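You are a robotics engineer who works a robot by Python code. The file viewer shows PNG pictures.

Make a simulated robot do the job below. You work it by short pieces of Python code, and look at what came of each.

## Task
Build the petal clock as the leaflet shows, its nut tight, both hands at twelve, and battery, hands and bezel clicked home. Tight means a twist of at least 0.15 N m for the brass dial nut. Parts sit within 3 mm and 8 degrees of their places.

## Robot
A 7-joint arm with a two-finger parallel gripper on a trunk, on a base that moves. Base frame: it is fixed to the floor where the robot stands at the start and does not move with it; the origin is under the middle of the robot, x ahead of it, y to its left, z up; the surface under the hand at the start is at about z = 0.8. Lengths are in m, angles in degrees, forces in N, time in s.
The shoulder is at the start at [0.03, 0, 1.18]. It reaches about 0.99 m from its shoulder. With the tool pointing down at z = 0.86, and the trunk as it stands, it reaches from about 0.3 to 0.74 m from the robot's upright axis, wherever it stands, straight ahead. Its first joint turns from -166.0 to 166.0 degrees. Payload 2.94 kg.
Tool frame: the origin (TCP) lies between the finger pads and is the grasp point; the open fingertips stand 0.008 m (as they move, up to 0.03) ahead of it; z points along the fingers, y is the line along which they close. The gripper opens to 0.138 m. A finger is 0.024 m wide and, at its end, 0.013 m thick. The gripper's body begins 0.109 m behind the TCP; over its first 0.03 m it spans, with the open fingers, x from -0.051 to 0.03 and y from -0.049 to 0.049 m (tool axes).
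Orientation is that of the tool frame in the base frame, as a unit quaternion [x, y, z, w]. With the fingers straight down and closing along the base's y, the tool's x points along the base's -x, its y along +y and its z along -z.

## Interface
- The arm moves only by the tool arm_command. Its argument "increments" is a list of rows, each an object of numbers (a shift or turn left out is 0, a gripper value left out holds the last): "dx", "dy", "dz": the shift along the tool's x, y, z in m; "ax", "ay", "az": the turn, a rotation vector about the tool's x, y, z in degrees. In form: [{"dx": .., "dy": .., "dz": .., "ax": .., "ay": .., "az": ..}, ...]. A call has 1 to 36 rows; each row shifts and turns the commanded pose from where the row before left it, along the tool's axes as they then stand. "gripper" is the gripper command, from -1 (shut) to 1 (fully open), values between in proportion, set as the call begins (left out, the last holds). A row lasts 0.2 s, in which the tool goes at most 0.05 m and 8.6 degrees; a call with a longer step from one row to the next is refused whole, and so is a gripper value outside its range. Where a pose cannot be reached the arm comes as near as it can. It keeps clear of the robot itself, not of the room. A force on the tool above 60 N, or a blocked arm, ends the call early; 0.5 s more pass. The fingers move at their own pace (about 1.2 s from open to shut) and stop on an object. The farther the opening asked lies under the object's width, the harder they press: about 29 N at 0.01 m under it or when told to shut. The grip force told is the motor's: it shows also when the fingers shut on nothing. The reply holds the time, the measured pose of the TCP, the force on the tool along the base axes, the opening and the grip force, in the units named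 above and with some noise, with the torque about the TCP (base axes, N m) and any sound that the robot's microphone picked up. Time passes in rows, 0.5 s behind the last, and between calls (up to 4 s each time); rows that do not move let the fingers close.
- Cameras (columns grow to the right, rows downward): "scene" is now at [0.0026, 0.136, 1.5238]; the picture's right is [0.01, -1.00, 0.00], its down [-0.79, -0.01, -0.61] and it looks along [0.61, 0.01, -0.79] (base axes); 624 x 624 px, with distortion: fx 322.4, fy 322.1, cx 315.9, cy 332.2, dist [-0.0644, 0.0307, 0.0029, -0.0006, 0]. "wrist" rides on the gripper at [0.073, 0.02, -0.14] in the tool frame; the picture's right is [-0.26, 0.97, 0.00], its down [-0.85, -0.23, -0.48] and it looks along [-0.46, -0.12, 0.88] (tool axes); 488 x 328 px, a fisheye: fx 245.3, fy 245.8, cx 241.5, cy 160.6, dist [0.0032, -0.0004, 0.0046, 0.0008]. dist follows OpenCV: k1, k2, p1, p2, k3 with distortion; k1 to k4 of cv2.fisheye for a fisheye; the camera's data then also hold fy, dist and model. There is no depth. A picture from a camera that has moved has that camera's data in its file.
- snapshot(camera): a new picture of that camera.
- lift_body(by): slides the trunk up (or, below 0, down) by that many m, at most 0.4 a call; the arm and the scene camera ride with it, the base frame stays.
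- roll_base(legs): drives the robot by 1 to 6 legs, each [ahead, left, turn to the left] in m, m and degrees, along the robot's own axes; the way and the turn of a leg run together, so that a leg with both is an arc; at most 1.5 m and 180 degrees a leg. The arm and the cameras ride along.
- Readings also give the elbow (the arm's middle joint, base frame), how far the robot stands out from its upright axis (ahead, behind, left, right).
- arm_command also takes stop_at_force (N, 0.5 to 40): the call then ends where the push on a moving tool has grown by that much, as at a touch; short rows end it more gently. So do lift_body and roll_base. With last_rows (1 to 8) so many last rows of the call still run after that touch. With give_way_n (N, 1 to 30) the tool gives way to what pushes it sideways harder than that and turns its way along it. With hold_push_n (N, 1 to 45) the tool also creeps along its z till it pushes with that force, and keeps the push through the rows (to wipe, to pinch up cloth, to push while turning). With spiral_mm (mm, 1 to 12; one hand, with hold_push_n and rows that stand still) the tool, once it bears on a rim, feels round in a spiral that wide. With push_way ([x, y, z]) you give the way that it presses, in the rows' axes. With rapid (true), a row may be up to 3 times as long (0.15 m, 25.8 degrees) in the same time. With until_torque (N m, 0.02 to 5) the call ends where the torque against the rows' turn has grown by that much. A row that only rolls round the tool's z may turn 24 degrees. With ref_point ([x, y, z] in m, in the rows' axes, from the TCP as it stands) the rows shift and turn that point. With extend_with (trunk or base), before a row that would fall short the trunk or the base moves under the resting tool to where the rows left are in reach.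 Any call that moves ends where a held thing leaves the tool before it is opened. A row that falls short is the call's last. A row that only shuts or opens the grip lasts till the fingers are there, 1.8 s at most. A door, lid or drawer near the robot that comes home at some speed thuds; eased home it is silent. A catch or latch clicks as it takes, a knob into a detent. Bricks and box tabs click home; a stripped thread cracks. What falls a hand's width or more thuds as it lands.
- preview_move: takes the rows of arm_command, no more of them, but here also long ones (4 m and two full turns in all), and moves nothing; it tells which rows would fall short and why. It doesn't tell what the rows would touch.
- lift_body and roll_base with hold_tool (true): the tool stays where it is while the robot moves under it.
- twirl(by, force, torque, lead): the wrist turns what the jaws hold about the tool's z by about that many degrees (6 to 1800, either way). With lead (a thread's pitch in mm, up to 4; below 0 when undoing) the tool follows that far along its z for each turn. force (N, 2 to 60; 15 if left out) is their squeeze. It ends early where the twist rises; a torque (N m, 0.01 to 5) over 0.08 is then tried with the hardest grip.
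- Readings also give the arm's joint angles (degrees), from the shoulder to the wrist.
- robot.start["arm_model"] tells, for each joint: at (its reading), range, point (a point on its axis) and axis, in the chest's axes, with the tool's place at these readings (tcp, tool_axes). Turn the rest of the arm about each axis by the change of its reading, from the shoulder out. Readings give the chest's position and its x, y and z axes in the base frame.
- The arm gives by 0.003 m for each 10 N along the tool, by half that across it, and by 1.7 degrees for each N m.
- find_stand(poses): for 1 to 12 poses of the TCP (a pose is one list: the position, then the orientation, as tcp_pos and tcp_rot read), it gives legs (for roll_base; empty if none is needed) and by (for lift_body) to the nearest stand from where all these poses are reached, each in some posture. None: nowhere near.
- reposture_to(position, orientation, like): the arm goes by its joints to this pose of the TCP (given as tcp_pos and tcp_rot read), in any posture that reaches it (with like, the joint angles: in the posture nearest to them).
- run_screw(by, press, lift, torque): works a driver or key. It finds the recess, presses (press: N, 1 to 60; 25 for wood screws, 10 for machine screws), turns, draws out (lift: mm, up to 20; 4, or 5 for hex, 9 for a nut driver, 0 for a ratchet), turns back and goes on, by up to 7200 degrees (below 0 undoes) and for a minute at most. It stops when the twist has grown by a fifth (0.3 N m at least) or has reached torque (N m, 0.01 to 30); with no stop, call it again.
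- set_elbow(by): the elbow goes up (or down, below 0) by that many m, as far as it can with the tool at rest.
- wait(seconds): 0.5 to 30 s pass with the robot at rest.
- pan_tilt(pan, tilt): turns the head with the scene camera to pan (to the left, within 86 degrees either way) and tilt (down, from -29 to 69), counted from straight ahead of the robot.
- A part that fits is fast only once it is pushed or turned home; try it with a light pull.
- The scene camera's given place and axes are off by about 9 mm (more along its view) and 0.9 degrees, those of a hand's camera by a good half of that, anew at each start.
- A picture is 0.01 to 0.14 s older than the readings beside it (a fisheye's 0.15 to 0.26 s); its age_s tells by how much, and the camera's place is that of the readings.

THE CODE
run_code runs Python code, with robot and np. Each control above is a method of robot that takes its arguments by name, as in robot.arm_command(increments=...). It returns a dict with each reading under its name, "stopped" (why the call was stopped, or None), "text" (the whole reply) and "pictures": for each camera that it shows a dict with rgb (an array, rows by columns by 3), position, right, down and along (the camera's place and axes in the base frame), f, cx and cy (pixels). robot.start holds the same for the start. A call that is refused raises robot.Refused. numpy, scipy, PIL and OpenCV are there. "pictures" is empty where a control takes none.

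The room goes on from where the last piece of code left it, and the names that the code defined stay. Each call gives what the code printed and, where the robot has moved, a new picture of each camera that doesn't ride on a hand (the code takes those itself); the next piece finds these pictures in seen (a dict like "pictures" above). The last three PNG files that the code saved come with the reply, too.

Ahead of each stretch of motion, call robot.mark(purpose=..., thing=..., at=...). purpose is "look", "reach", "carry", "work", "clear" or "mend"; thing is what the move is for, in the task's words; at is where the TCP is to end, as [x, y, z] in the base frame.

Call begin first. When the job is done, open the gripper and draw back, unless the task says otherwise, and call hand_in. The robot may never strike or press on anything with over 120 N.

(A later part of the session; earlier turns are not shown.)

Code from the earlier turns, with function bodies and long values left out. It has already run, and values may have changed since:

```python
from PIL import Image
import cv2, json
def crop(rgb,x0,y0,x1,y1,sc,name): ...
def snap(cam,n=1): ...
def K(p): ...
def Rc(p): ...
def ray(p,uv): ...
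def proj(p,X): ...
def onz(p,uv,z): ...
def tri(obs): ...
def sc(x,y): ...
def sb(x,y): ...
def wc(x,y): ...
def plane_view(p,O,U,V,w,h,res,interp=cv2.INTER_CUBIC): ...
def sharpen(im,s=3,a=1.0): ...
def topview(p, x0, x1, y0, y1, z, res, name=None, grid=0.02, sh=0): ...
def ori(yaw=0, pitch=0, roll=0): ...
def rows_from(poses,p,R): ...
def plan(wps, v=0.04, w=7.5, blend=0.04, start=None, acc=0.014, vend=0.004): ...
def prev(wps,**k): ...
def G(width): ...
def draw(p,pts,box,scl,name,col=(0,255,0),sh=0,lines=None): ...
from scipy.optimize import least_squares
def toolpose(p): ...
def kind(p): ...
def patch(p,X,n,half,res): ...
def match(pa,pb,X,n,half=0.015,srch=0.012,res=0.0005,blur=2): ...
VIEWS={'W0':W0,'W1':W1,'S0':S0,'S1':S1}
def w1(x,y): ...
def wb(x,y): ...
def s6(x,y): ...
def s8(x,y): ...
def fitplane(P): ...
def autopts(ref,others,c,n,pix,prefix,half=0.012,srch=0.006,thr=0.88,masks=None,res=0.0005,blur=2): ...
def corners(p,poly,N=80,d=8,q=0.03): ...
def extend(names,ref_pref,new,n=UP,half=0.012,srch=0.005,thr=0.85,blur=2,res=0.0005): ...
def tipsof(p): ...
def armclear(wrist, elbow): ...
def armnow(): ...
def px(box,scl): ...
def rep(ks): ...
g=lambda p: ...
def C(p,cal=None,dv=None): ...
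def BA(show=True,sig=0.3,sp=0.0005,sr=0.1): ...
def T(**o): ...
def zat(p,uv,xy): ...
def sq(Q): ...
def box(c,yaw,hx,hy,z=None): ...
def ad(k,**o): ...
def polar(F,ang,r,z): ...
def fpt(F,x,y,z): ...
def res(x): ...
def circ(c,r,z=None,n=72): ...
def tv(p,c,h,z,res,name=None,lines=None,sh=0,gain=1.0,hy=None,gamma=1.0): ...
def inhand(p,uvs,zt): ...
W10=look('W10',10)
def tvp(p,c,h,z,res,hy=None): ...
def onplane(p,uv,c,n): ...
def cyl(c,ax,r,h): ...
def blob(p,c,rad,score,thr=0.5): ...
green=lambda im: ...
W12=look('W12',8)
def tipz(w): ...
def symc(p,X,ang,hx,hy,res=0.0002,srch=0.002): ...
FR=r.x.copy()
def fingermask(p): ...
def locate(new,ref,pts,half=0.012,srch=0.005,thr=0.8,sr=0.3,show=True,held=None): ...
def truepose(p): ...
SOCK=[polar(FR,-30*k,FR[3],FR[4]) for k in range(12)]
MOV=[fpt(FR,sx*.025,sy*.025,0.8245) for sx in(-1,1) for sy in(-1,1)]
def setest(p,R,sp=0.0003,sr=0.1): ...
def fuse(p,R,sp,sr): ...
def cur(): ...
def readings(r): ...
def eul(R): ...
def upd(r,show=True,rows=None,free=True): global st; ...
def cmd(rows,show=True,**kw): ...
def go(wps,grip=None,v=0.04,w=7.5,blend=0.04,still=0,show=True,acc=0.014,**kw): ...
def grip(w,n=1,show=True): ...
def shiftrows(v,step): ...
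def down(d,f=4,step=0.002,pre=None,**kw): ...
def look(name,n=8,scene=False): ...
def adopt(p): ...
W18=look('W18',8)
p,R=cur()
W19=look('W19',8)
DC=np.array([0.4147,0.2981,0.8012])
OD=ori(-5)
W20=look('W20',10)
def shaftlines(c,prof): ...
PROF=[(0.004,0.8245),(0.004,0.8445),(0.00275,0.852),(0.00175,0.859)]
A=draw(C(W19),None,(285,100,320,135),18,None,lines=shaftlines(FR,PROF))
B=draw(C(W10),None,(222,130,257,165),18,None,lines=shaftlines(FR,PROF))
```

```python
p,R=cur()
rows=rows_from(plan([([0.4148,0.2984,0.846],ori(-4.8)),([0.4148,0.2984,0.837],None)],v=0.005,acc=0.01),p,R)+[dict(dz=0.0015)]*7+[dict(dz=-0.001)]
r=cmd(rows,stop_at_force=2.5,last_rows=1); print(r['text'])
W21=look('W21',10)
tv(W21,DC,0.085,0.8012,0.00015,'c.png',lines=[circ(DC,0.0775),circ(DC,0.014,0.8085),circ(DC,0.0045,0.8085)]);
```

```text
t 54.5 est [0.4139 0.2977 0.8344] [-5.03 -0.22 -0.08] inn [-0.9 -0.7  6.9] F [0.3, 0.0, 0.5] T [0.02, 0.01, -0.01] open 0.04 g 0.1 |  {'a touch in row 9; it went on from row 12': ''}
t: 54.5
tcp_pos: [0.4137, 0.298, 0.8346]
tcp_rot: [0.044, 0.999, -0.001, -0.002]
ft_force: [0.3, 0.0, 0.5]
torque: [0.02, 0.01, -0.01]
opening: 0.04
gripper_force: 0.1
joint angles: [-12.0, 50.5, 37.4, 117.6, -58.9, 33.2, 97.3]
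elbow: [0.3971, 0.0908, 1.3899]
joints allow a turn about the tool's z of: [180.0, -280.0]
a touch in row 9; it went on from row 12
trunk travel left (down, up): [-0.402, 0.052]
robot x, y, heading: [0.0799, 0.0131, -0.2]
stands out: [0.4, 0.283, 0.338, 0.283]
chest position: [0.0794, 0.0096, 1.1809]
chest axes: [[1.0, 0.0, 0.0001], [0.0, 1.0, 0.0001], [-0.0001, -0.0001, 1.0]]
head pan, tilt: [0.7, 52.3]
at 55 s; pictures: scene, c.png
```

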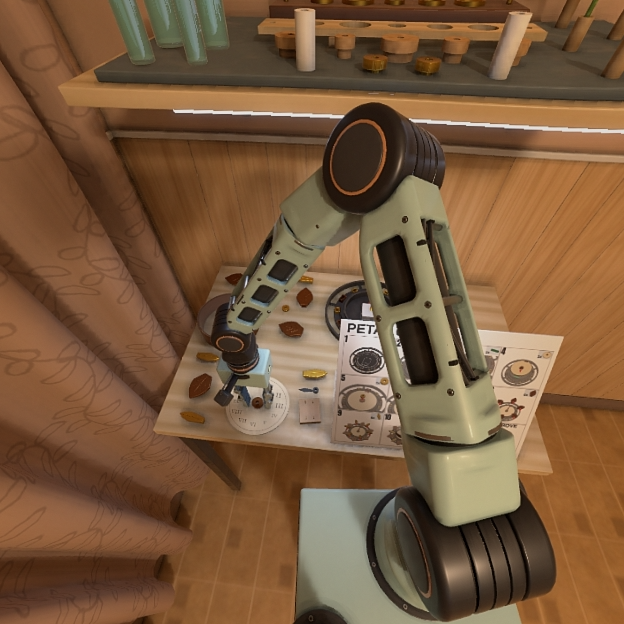

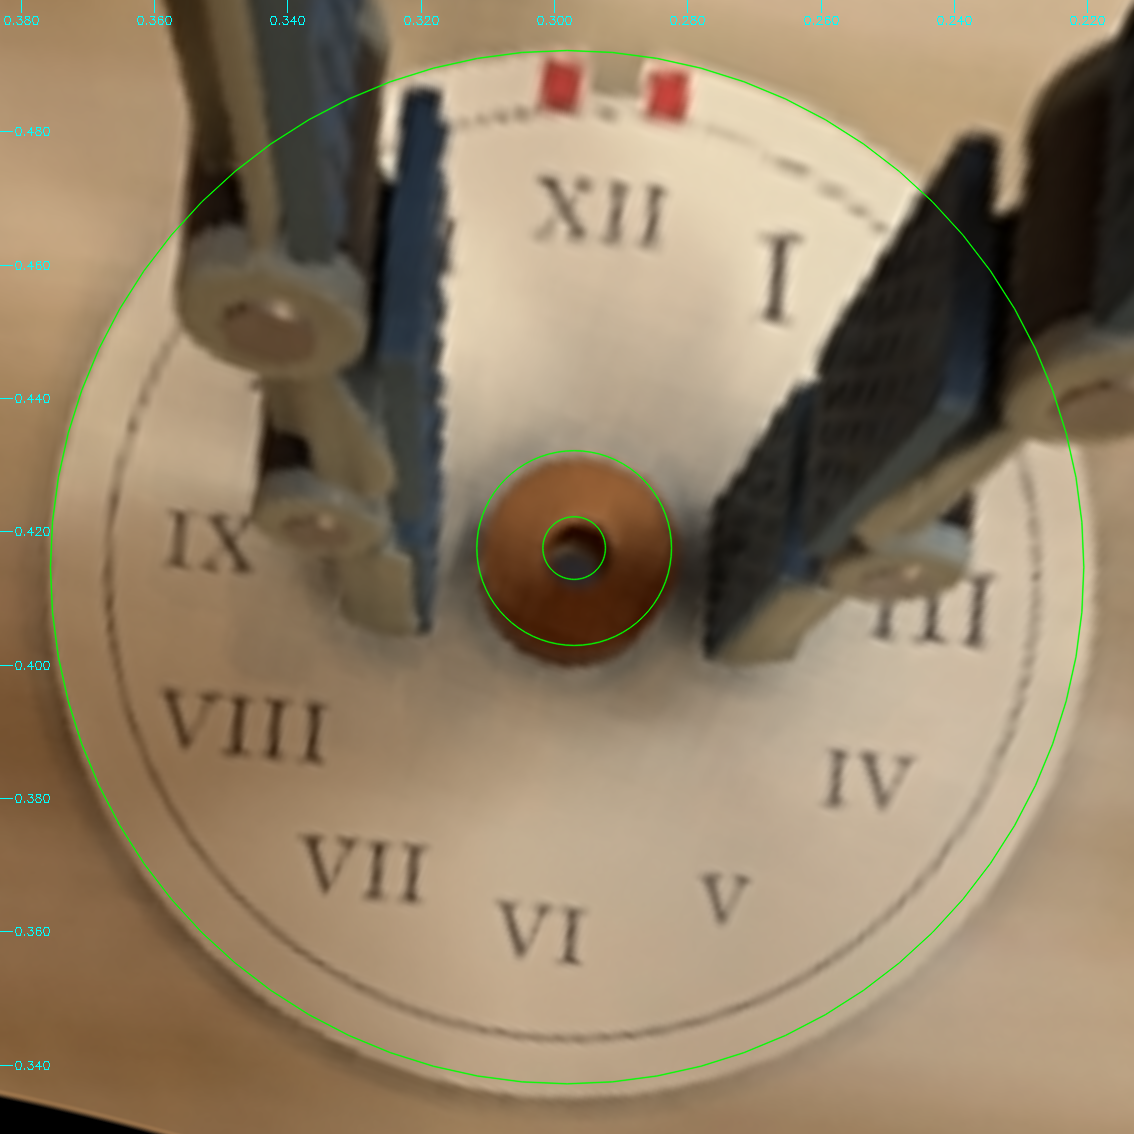

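```python
r=grip(0.015)
W22=look('W22',8)
def tipe(w): return tipz(w)+0.002
robot.mark(purpose='carry',thing='dial',at=[0.7003,0.0,0.857])
p,R=cur()
go([([p[0]+0.003,p[1],0.895],None),([0.60,0.235,0.915],None),([0.69,0.03,0.915],OD),([0.7003,0.0,0.902],OD)],blend=0.05,still=2); armnow()
W23=look('W23',10)
draw(C(W23),None,(0,0,488,328),3,'a.png');
A=draw(C(W22),None,(205,105,285,215),8,None); B=draw(C(W23),None,(205,105,285,215),8,None); Image.fromarray(np.hstack([A,B])).save('b.png')
```

```text
t 55.3 est [0.4139 0.2977 0.8344] [-5.03 -0.22 -0.08] inn [ 1.3  1.1 -0.7] F [0.04, 0.09, 0.05] T [0.01, 0.06, -0.01] open 0.0283 g 28.5 |  
t 59.1 est [0.6993 0.0005 0.9016] [-4.93  0.27  0.09] inn [-1.4  0.7 -0.6] F [-0.02, 0.31, -0.72] T [-0.01, -0.01, 0.02] open 0.0283 g 28.9 |  
elbow [ 0.4099 -0.1231  1.3323] swivel 39.5 clear shelf,leaflet (np.float64(0.085), np.float64(0.209)) q [28.0, 60.9, 45.7, 80.1, -47.1, 58.4, 32.5]
at 59 s; pictures: scene, a.png, b.png
```

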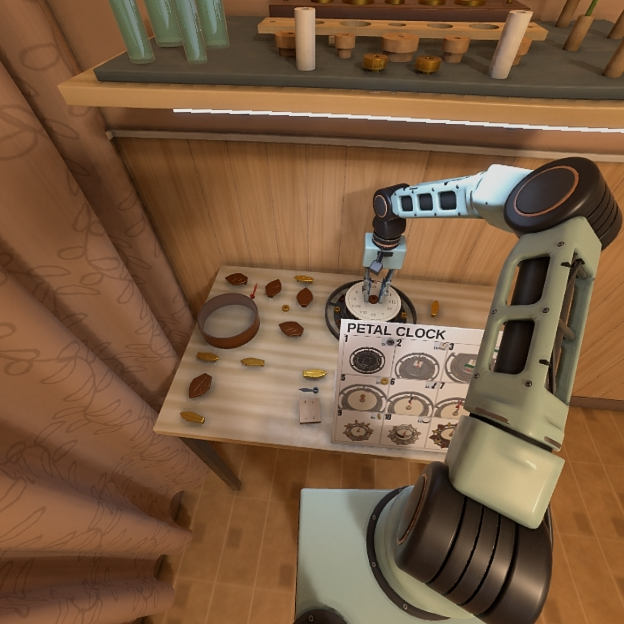

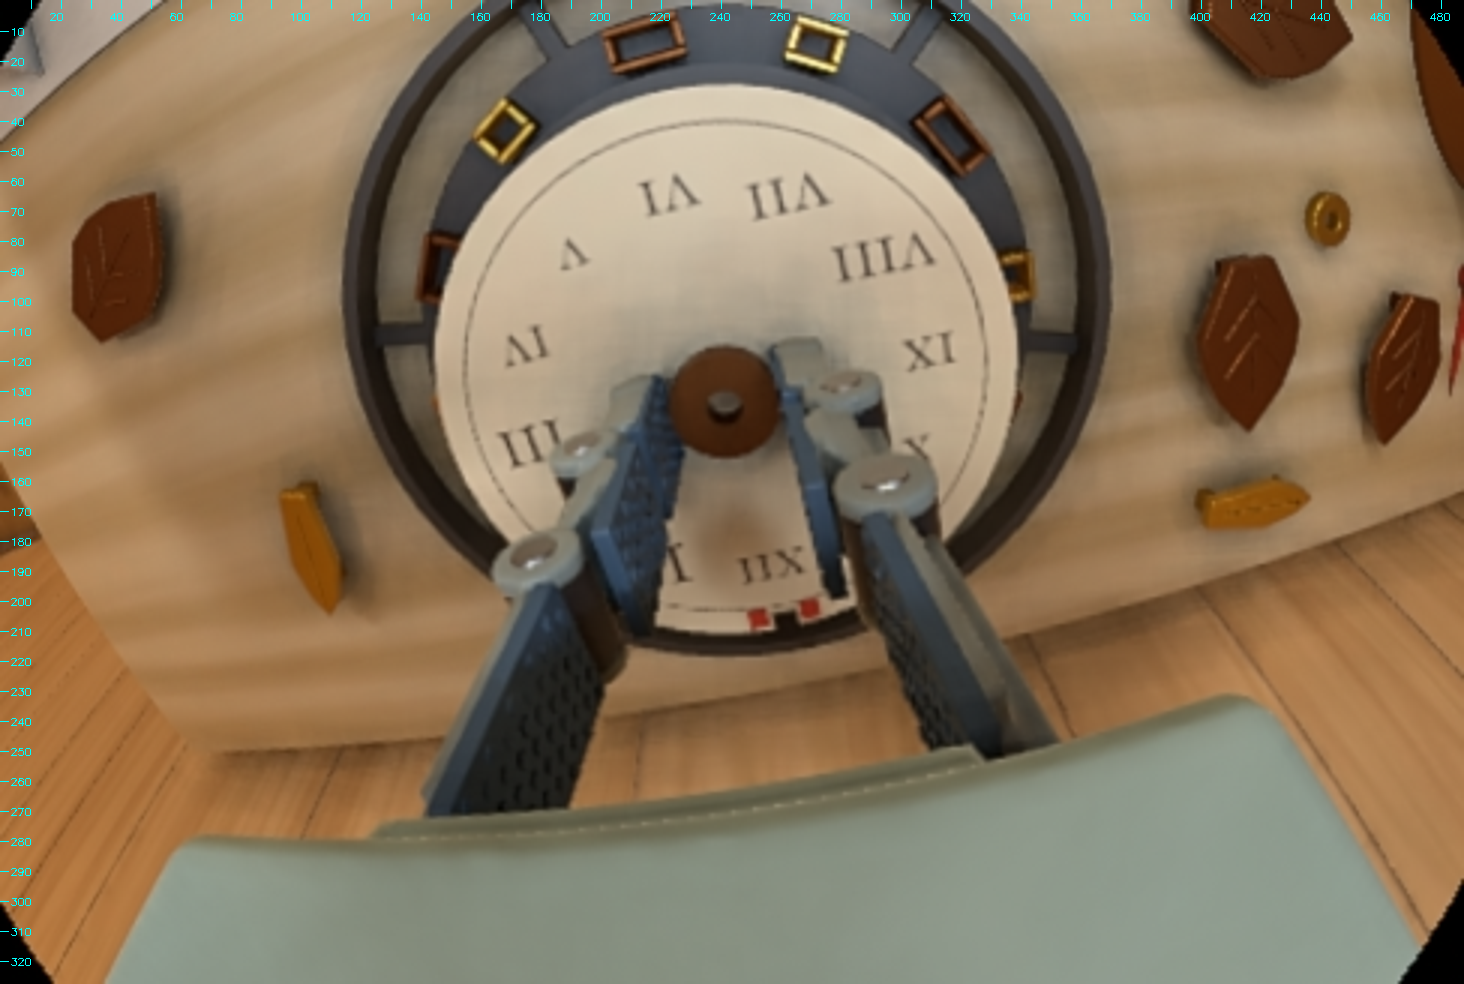

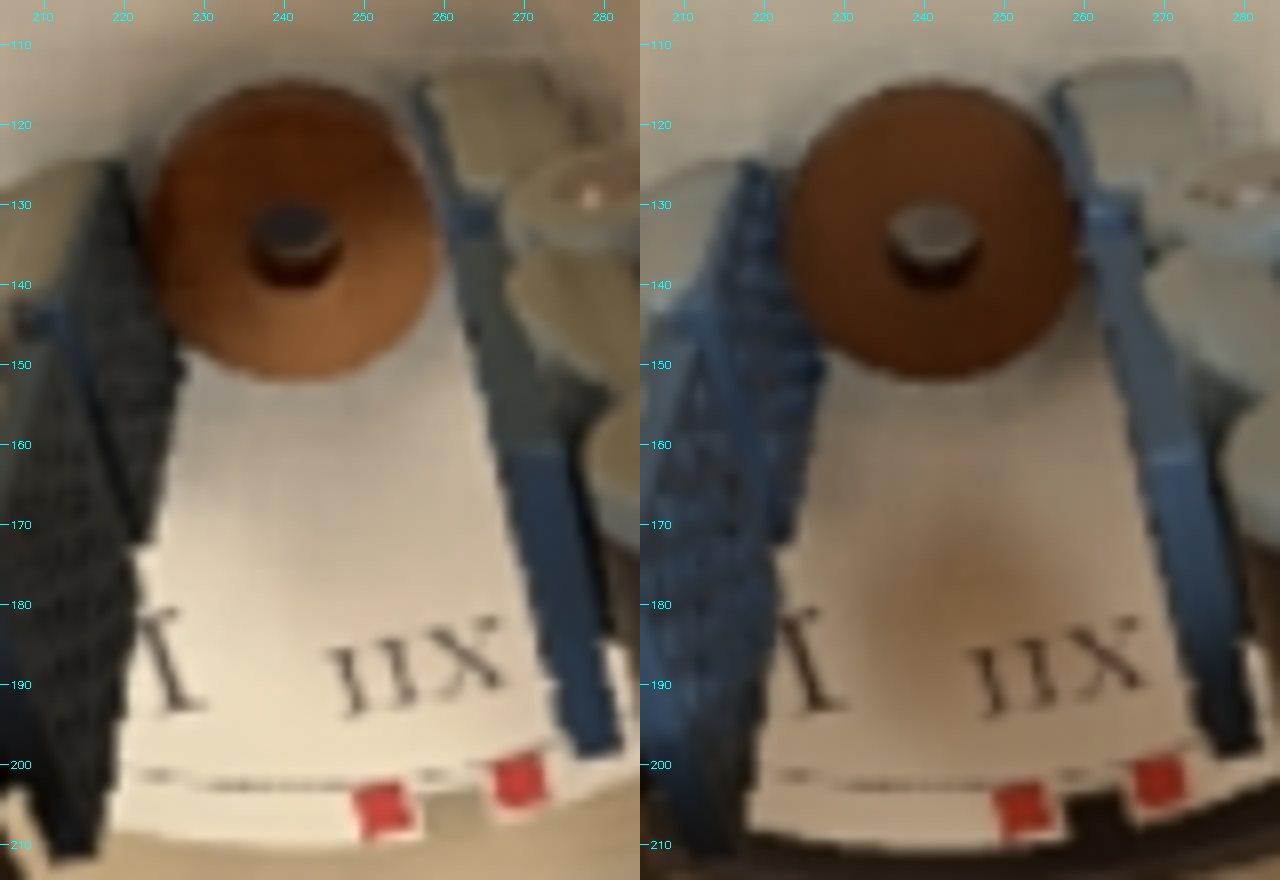

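```python
locate('W23',['W10','W7','W14'],SOCK,half=0.010,thr=0.75); adopt(W23); print(cur()[0],eul(cur()[1]))
def samp(p,X,q=None):
    X=np.array(X); uv=proj(q or C(p),X.reshape(-1,3)).astype(np.float32)
    n=len(uv); w=1000; pad=(-n)%w; uv=np.r_[uv,np.zeros((pad,2),np.float32)].reshape(-1,w,2)
    return cv2.remap(p['rgbf'].astype(np.float32),uv[...,0],uv[...,1],cv2.INTER_CUBIC).reshape(-1,3)[:n].reshape(X.shape[:-1]+(3,))
from scipy.ndimage import gaussian_filter1d as g1d
def fitcirc(p,c,r,z,angs,mode='edge',span=0.002,sign=0,fixr=False,ch=None):
    c=np.array(c[:2],float)
    for it in range(3):
        rr=r+np.linspace(-span,span,41); P=[]
        for a in np.radians(angs):
            d=np.array([np.cos(a),np.sin(a)]); v=samp(p,np.c_[c+rr[:,None]*d,np.full(41,z)])
            v=v.mean(1) if ch is None else ch(v)
            s=-g1d(v,2) if mode=='dark' else (np.abs(g1d(v,2,order=1)) if sign==0 else sign*g1d(v,2,order=1))
            i=s[2:-2].argmax()+2; den=s[i-1]-2*s[i]+s[i+1]; o=np.clip(0.5*(s[i-1]-s[i+1])/den,-1,1) if den<0 else 0
            P.append(c+(rr[i]+o*(rr[1]-rr[0]))*d)
        P=np.array(P); r0=r
        f=least_squares(lambda x:np.r_[(np.linalg.norm(P-x[:2],axis=1)-x[2])*1e3,(x[2]-r0)*(1e5 if fixr else 0)],np.r_[c,r],loss='soft_l1',f_scale=0.15,x_scale=0.001); c=f.x[:2]; r=f.x[2]
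    return np.r_[c,z],r,np.median(np.abs(f.fun))
def totool(X): p,R=cur(); return R.inv().apply(np.array(X)-p)
A=np.r_[np.arange(75,265,4),np.arange(-15,8,3)]
print('table',fitcirc(W20,DC,0.0693,0.8012,np.r_[np.arange(70,260,4)],'dark'),fitcirc(W12,DC,0.0693,0.8012,np.r_[np.arange(-30,280,4)],'dark'))
t,R=cur()
for zt in (0.0315,0.0325):
    c,r,e=fitcirc(W23,t,0.0693,t[2]-zt,A,'dark'); print(zt,c,r,e,totool(c))
zt=0.032
c,r,e=fitcirc(W23,t,0.014,t[2]-zt+0.0073,np.arange(-60,61,5),'edge'); print('hub',c,r,e,totool(c))
red=lambda im:np.clip((im[...,0]-im[...,1])/(im.sum(2)+20)-0.1,0,0.15)
m=[blob(W23,polar([*t[:2],-5],a,0.0725,t[2]-zt),6,red) for a in(6,-6)]; Q=onz(C(W23),m,t[2]-zt); print(m,Q)
c,r,e=fitcirc(W23,t,0.0693,t[2]-zt,A,'dark'); d=Q.mean(0)-c; print('dial yaw',np.degrees(np.arctan2(d[1],d[0])),c)
for v in ['W10','W14','W19']:
    tv_=VIEWS[v]; print(v,[blob(tv_,polar(FR,0,0.0755,0.831),7,red)])
print(T(**{v:blob(VIEWS[v],polar(FR,0,0.0755,0.831),6,lambda im:np.clip(im[...,0]-120,0,30)*(im[...,0]>2*im[...,1])) for v in ['W10','W14','W19']}),polar(FR,0,0.0755,0.831))
for v in ['W10','W14','W19']:
    q=VIEWS[v]; out=[]
    X=[fpt(FR,0,0,0.8245)]
Image.fromarray(np.hstack([tv(VIEWS[v],FR,0.032,0.8245,0.00013,lines=[box(np.r_[FR[:2],0.8245],FR[2],0.025,0.025),circ(FR,0.004,0.8245)],gamma=0.8) for v in ['W10','W14','W19']])).save('a.png')
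```

```text
locate W23 2 rms 0.01 dv [ 0.1   0.02 -0.12  0.   -0.01 -0.04] tip err mm [ 0.1  -0.02 -0.11]
[0.6994 0.0005 0.9015] [-4.97  0.28  0.09]
table (array([0.4149, 0.2983, 0.8012]), np.float64(0.0691058795332858), np.float64(0.05508747465340913)) (array([0.4146, 0.2979, 0.8012]), np.float64(0.0688590715046641), np.float64(0.07423220691435417))
0.0315 [0.6988 0.0007 0.87  ] 0.06870302232020058 0.05905665231219215 [0.0007 0.0001 0.0315]
0.0325 [0.6992 0.0005 0.869 ] 0.06909904072782073 0.05400759213794459 [ 0.0004 -0.      0.0325]
hub [0.6986 0.0005 0.8768] 0.014080766902230183 0.12258454518016601 [ 0.0009 -0.      0.0247]
[array([269.032 , 202.6551]), array([252.3879, 205.6776])] [[ 0.772   0.0018  0.8695]
 [ 0.7702 -0.0136  0.8695]]
dial yaw -5.163425747813105 [0.699  0.0006 0.8695]
W10 [array([261.7328, 221.3267])]
W14 [array([385.4247,  93.9317])]
W19 [array([382.6017,  97.4626])]
[ 0.7759 -0.0062  0.8305] [[-0.2, 0.4], [-0.2, -0.0], [-0.1, -0.3]]
[ 0.7759 -0.0062  0.8305] [ 0.776  -0.0063  0.831 ]
at 59 s; pictures: a.png
```

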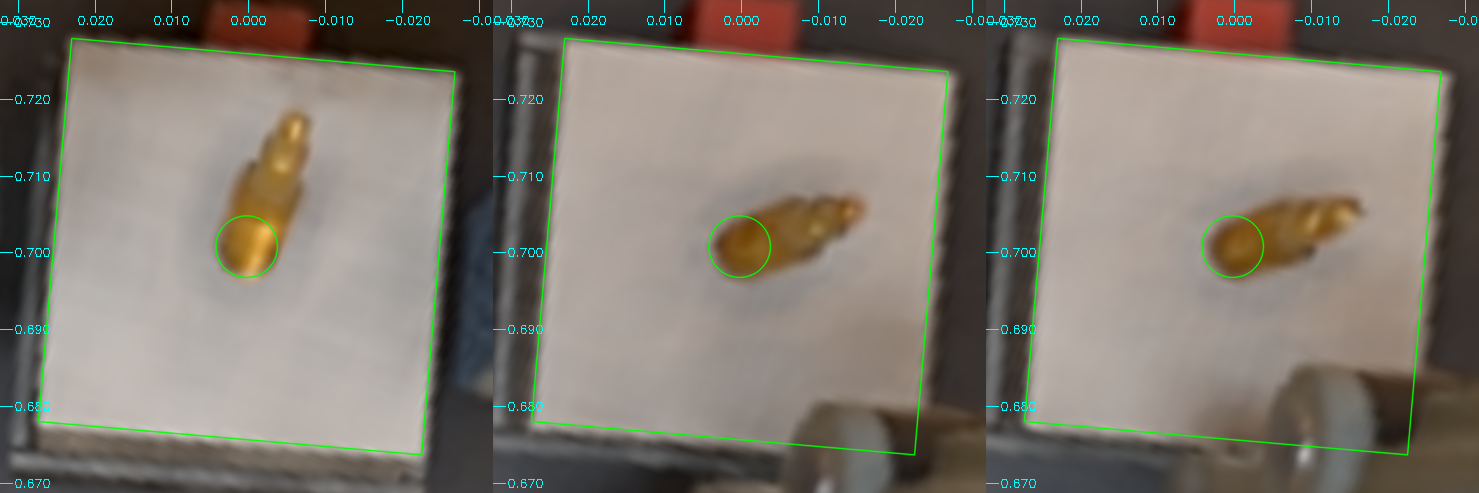

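```python
def socklines(): return [box(polar(FR,-30*k,FR[3],FR[4]),FR[2]-30*k,0.0058,0.0098 if k%2==0 else 0.0058) for k in range(12)]
SH=np.array([0.7007,-0.0001])
Y=ori(-4.5); tg=SH-Y.apply([0.0005,0,0])[:2]; print(tg)
go([([*tg,0.896],Y),([*tg,0.881],None)],v=0.005,acc=0.01,still=2,stop_at_force=3)
W24=look('W24',10); locate('W24',['W23','W10','W7','W14'],SOCK,half=0.010,thr=0.7); print(truepose(W24)[0])
tv(W24,[0.65,0.0],0.065,0.8158,0.00018,'a.png',socklines(),sh=4,gamma=0.8,hy=0.12);
draw(C(W24),None,(205,105,285,215),9,'b.png');
```

```text
[ 0.7012 -0.0001]
t 60.7 est [0.7017 0.0001 0.8811] [-4.48 -0.09  0.05] inn [1.7 0.8 0.4] F [-0.01, -0.42, -0.98] T [-0.02, 0.06, 0.02] open 0.0283 g 28.9 |  
locate W24 4 rms 0.41 dv [0.69 0.39 0.02 0.02 0.02 0.11] tip err mm [ 0.68  0.58 -0.02]
[0.7023 0.0007 0.8811]
at 61 s; pictures: scene, a.png, b.png
```

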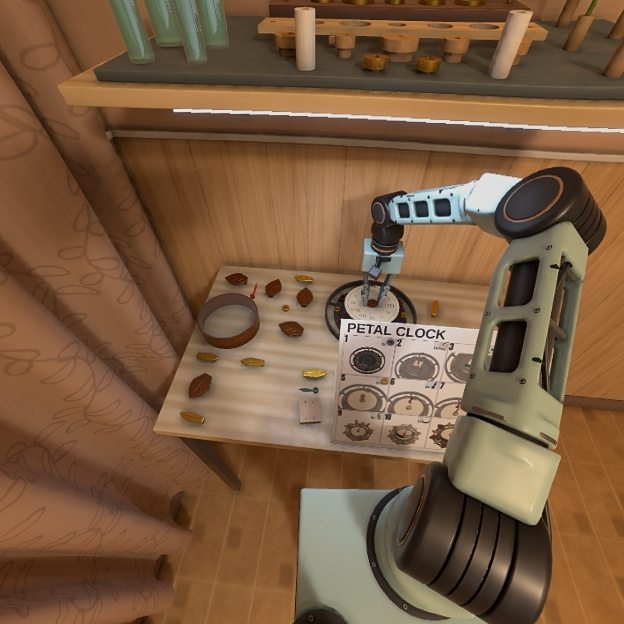

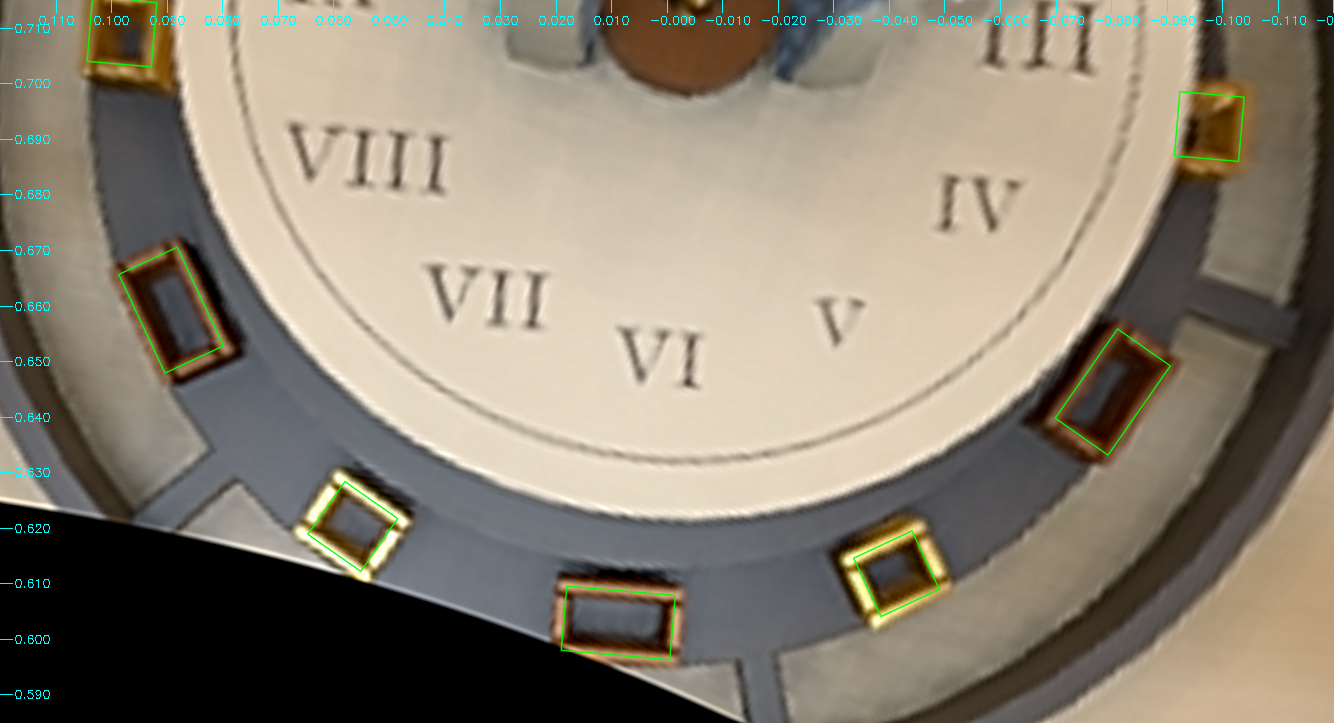

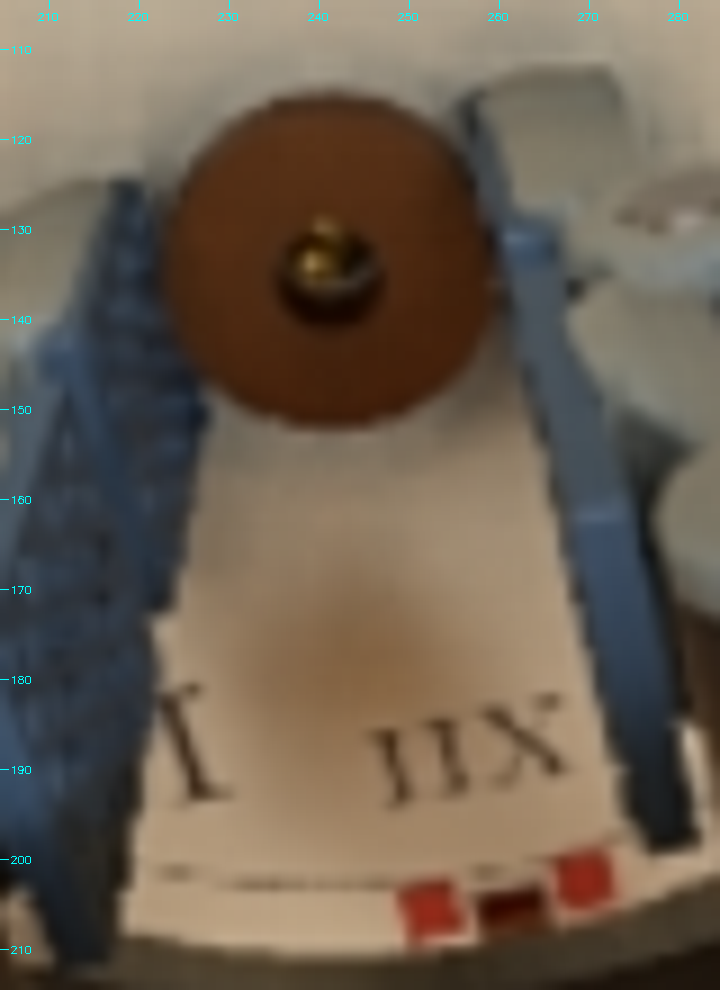

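```python
adopt(W24)
r=down(0.013,3,step=0.002,pre=[-0.0009,-0.0007,-0.001])
W25=look('W25',10); locate('W25',['W24'],SOCK,half=0.010,thr=0.7); print(truepose(W25)[0],eul(truepose(W25)[1]))
draw(C(W25),None,(215,110,285,225),10,'b.png',lines=[box(polar(FR,0,0.0755,0.8305),FR[2],0.002,0.0025)]);
```

```text
t 62.8 est [ 0.7016 -0.      0.8671] [-4.4  -0.13  0.07] inn [0.5 0.1 0.2] F [-1.0, 0.8, -0.2] T [0.0, 0.01, 0.01] open 0.0283 g 29.2 |  
locate W25 4 rms 0.05 dv [ 0.14  0.05  0.01 -0.   -0.05  0.  ] tip err mm [0.28 0.04 0.07]
[0.7018 0.     0.8672] [-4.4  -0.08  0.07]
at 63 s; pictures: scene, b.png
```

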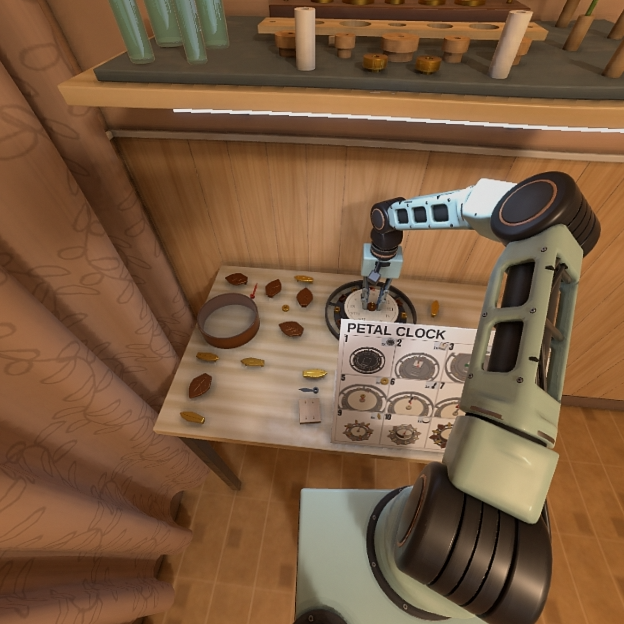

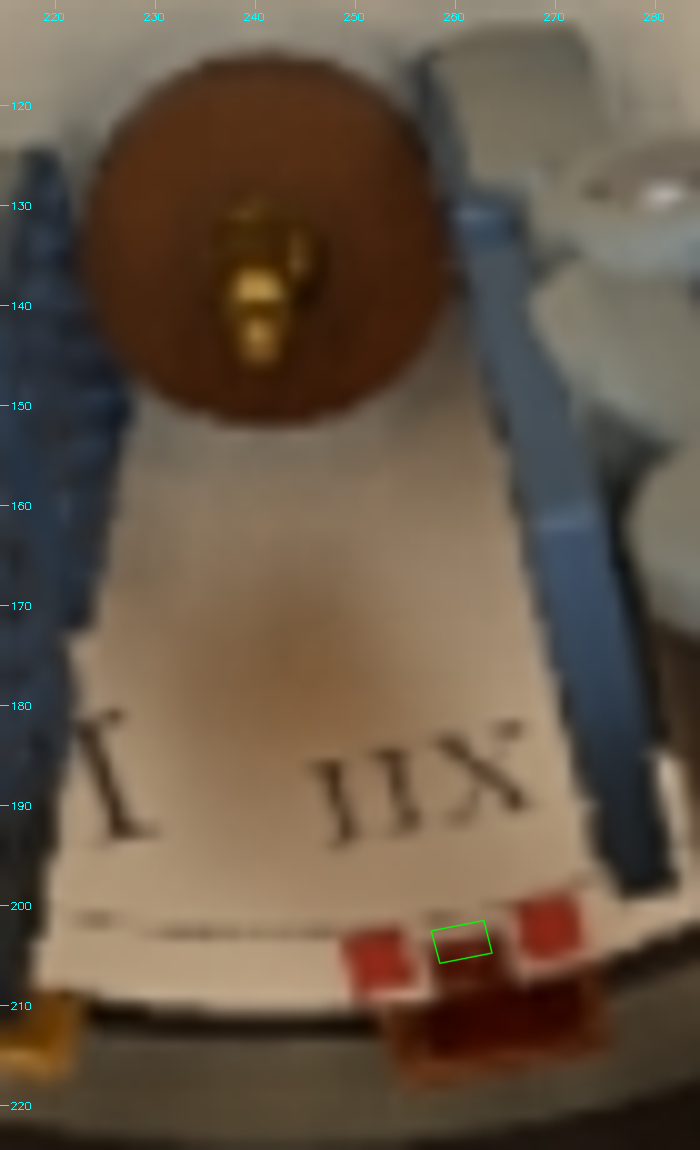

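```python
adopt(W25)
r=down(0.012,4,step=0.0015,pre=[-0.0003,-0.0002,-0.001])
W26=look('W26',10); locate('W26',['W24'],SOCK,half=0.010,thr=0.7); print(truepose(W26)[0],eul(truepose(W26)[1]))
draw(C(W26),None,(215,110,285,225),10,'b.png');
```

```text
t 64.7 est [0.7022 0.0003 0.8626] [-4.5  -0.09 -0.05] inn None F [-0.4, 1.2, 0.2] T [-0.07, 0.0, 0.0] open 0.0283 g 29.0 | stopped in row 7: the force on the tool changed by as much a {'stopped in row 7': "the force on the tool changed by as much as was asked; the commanded pose now lies on the row's line, as far along as the tool got"}
locate W26 4 rms 0.03 dv [-0.06 -0.3  -1.29 -0.01 -0.01  0.09] tip err mm [-0.01 -0.22 -1.28]
[0.7022 0.0001 0.8613] [-4.42 -0.08 -0.06]
at 65 s; pictures: scene, b.png
```

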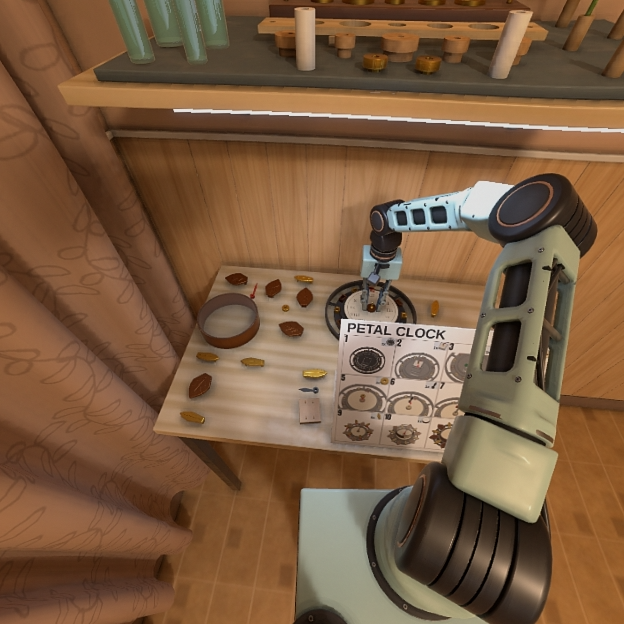

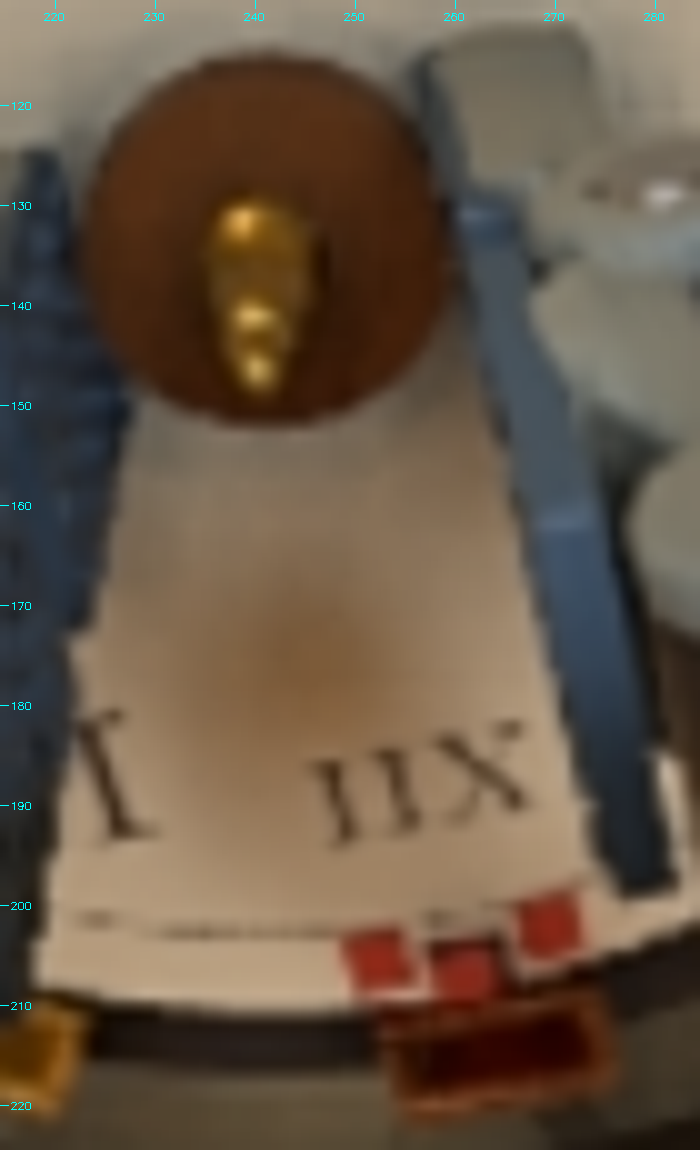

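```python
adopt(W26)
robot.mark(purpose='clear',thing='dial',at=[0.702,0.0,0.90])
grip(0.036)
p,R=cur(); go([([p[0],p[1],0.898],None)],v=0.025,still=2)
W27=look('W27',10); locate('W27',['W23','W24'],SOCK,half=0.010,thr=0.7); adopt(W27)
tv(W27,FR,0.11,0.8285,0.00018,'a.png',[circ(SH,0.069,0.8285),circ(SH,0.014,0.836),circ(SH,0.004,0.8415),circ(SH,0.0015,0.857)],sh=4)
print(fitcirc(W27,SH,0.069,0.8285,np.r_[np.arange(75,265,4),np.arange(-15,8,3)],'dark'))
NUT=np.array([0.7265,0.251,0.806])
Image.fromarray(np.hstack([tv(VIEWS[v],NUT,0.018,NUT[2],0.0001,sh=8,lines=[circ(NUT,0.010),circ(NUT,0.004)]) for v in ['W3','W7','W23','W2']])).save('b.png')
```

```text
t 65.6 est [0.7022 0.0001 0.8613] [-4.42 -0.08 -0.06] inn [0.  0.2 1.3] F [-0.1, -0.13, -0.01] T [-0.02, 0.01, 0.01] open 0.0362 g 0.1 |  
t 66.9 est [0.7022 0.     0.8982] [-4.47 -0.11 -0.03] inn [ 0.1 -0.1  0.6] F [0.06, -0.17, -0.21] T [0.01, 0.01, 0.03] open 0.0359 g 0.1 |  
locate W27 4 rms 0.1 dv [-0.36 -0.39 -0.12  0.05 -0.02  0.01] tip err mm [-0.28 -0.23 -0.11]
(array([ 0.702 , -0.0002,  0.8285]), np.float64(0.06933179491439782), np.float64(0.09319867421252181))
at 67 s; pictures: scene, a.png, b.png
```

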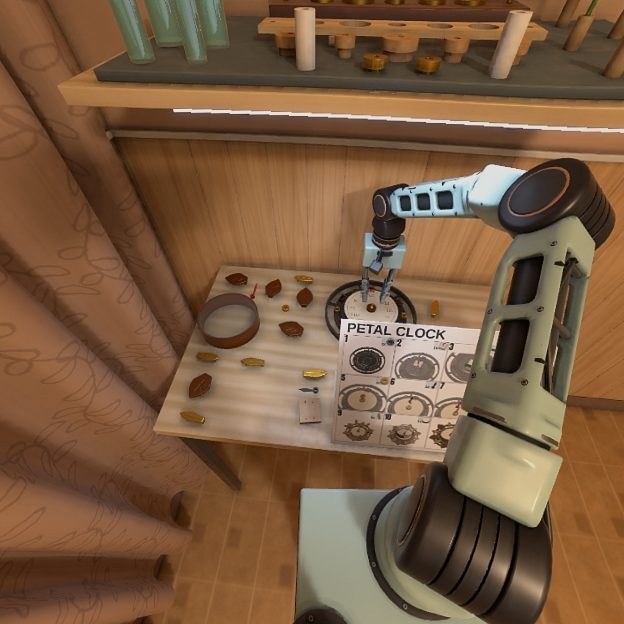

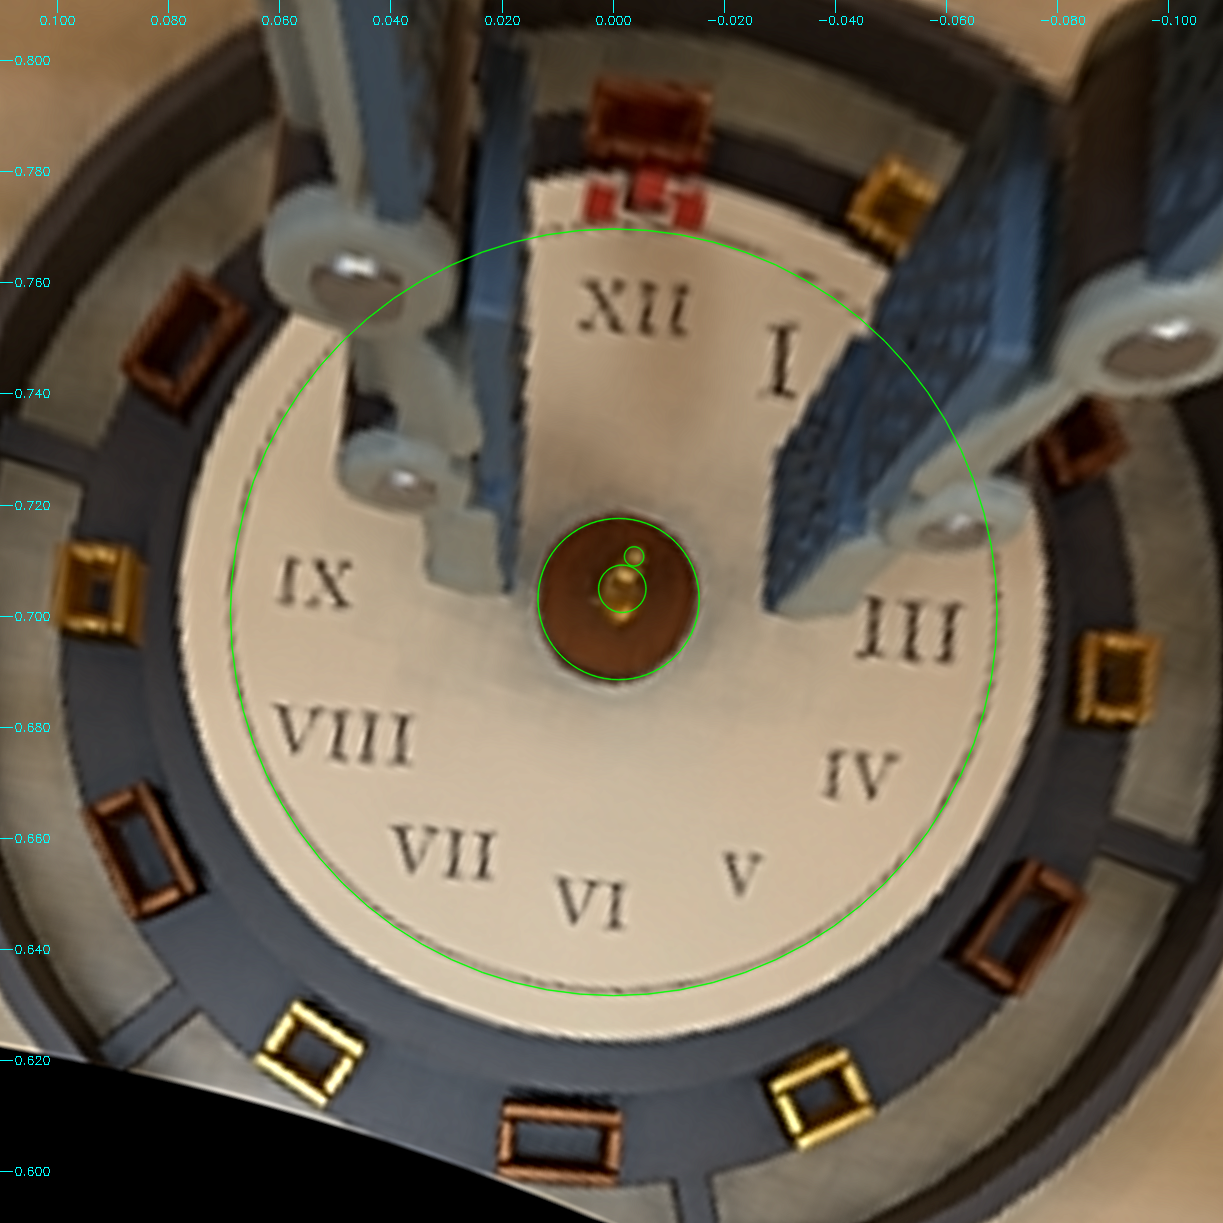

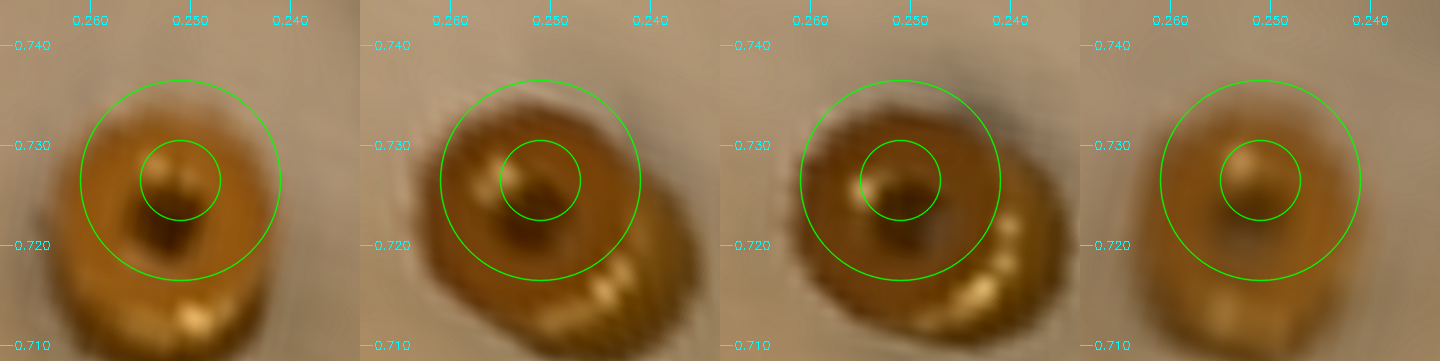

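```python
NUT=np.array([0.7227,0.252,0.806]); ON=ori(55)
robot.mark(purpose='reach',thing='brass dial nut',at=[0.7227,0.252,0.832])
go([([0.715,0.20,0.895],ori(45)),([*NUT[:2],0.875],ON),([*NUT[:2],0.85],ON)],grip=G(0.033),blend=0.04,still=2); armnow()
W28=look('W28',10)
draw(C(W28),tipsof(W28),(0,0,488,328),3,'a.png');
c,r,e=fitcirc(W28,NUT,0.011,0.806,np.arange(-30,141,5),'edge'); print(c,r,e)
tv(W28,NUT,0.025,NUT[2],0.00006,'b.png',sh=10,lines=[circ(c,r),circ(c,0.004),circ(c,r,0.799)]);
```

```text
t 69.9 est [0.7233 0.2519 0.8511] [54.96 -0.05 -0.14] inn [ 0.9 -0.1  1.9] F [-0.11, -0.06, -0.18] T [0.0, 0.02, -0.01] open 0.0331 g 0.1 |  
elbow [0.4681 0.0402 1.2374] swivel 50.1 clear shelf,leaflet (np.float64(0.152), np.float64(0.155)) q [-0.5, 77.9, 52.1, 55.0, -56.4, 68.2, -10.3]
[0.7243 0.2518 0.806 ] 0.010841090371352053 0.19493614880899351
at 70 s; pictures: scene, a.png, b.png
```

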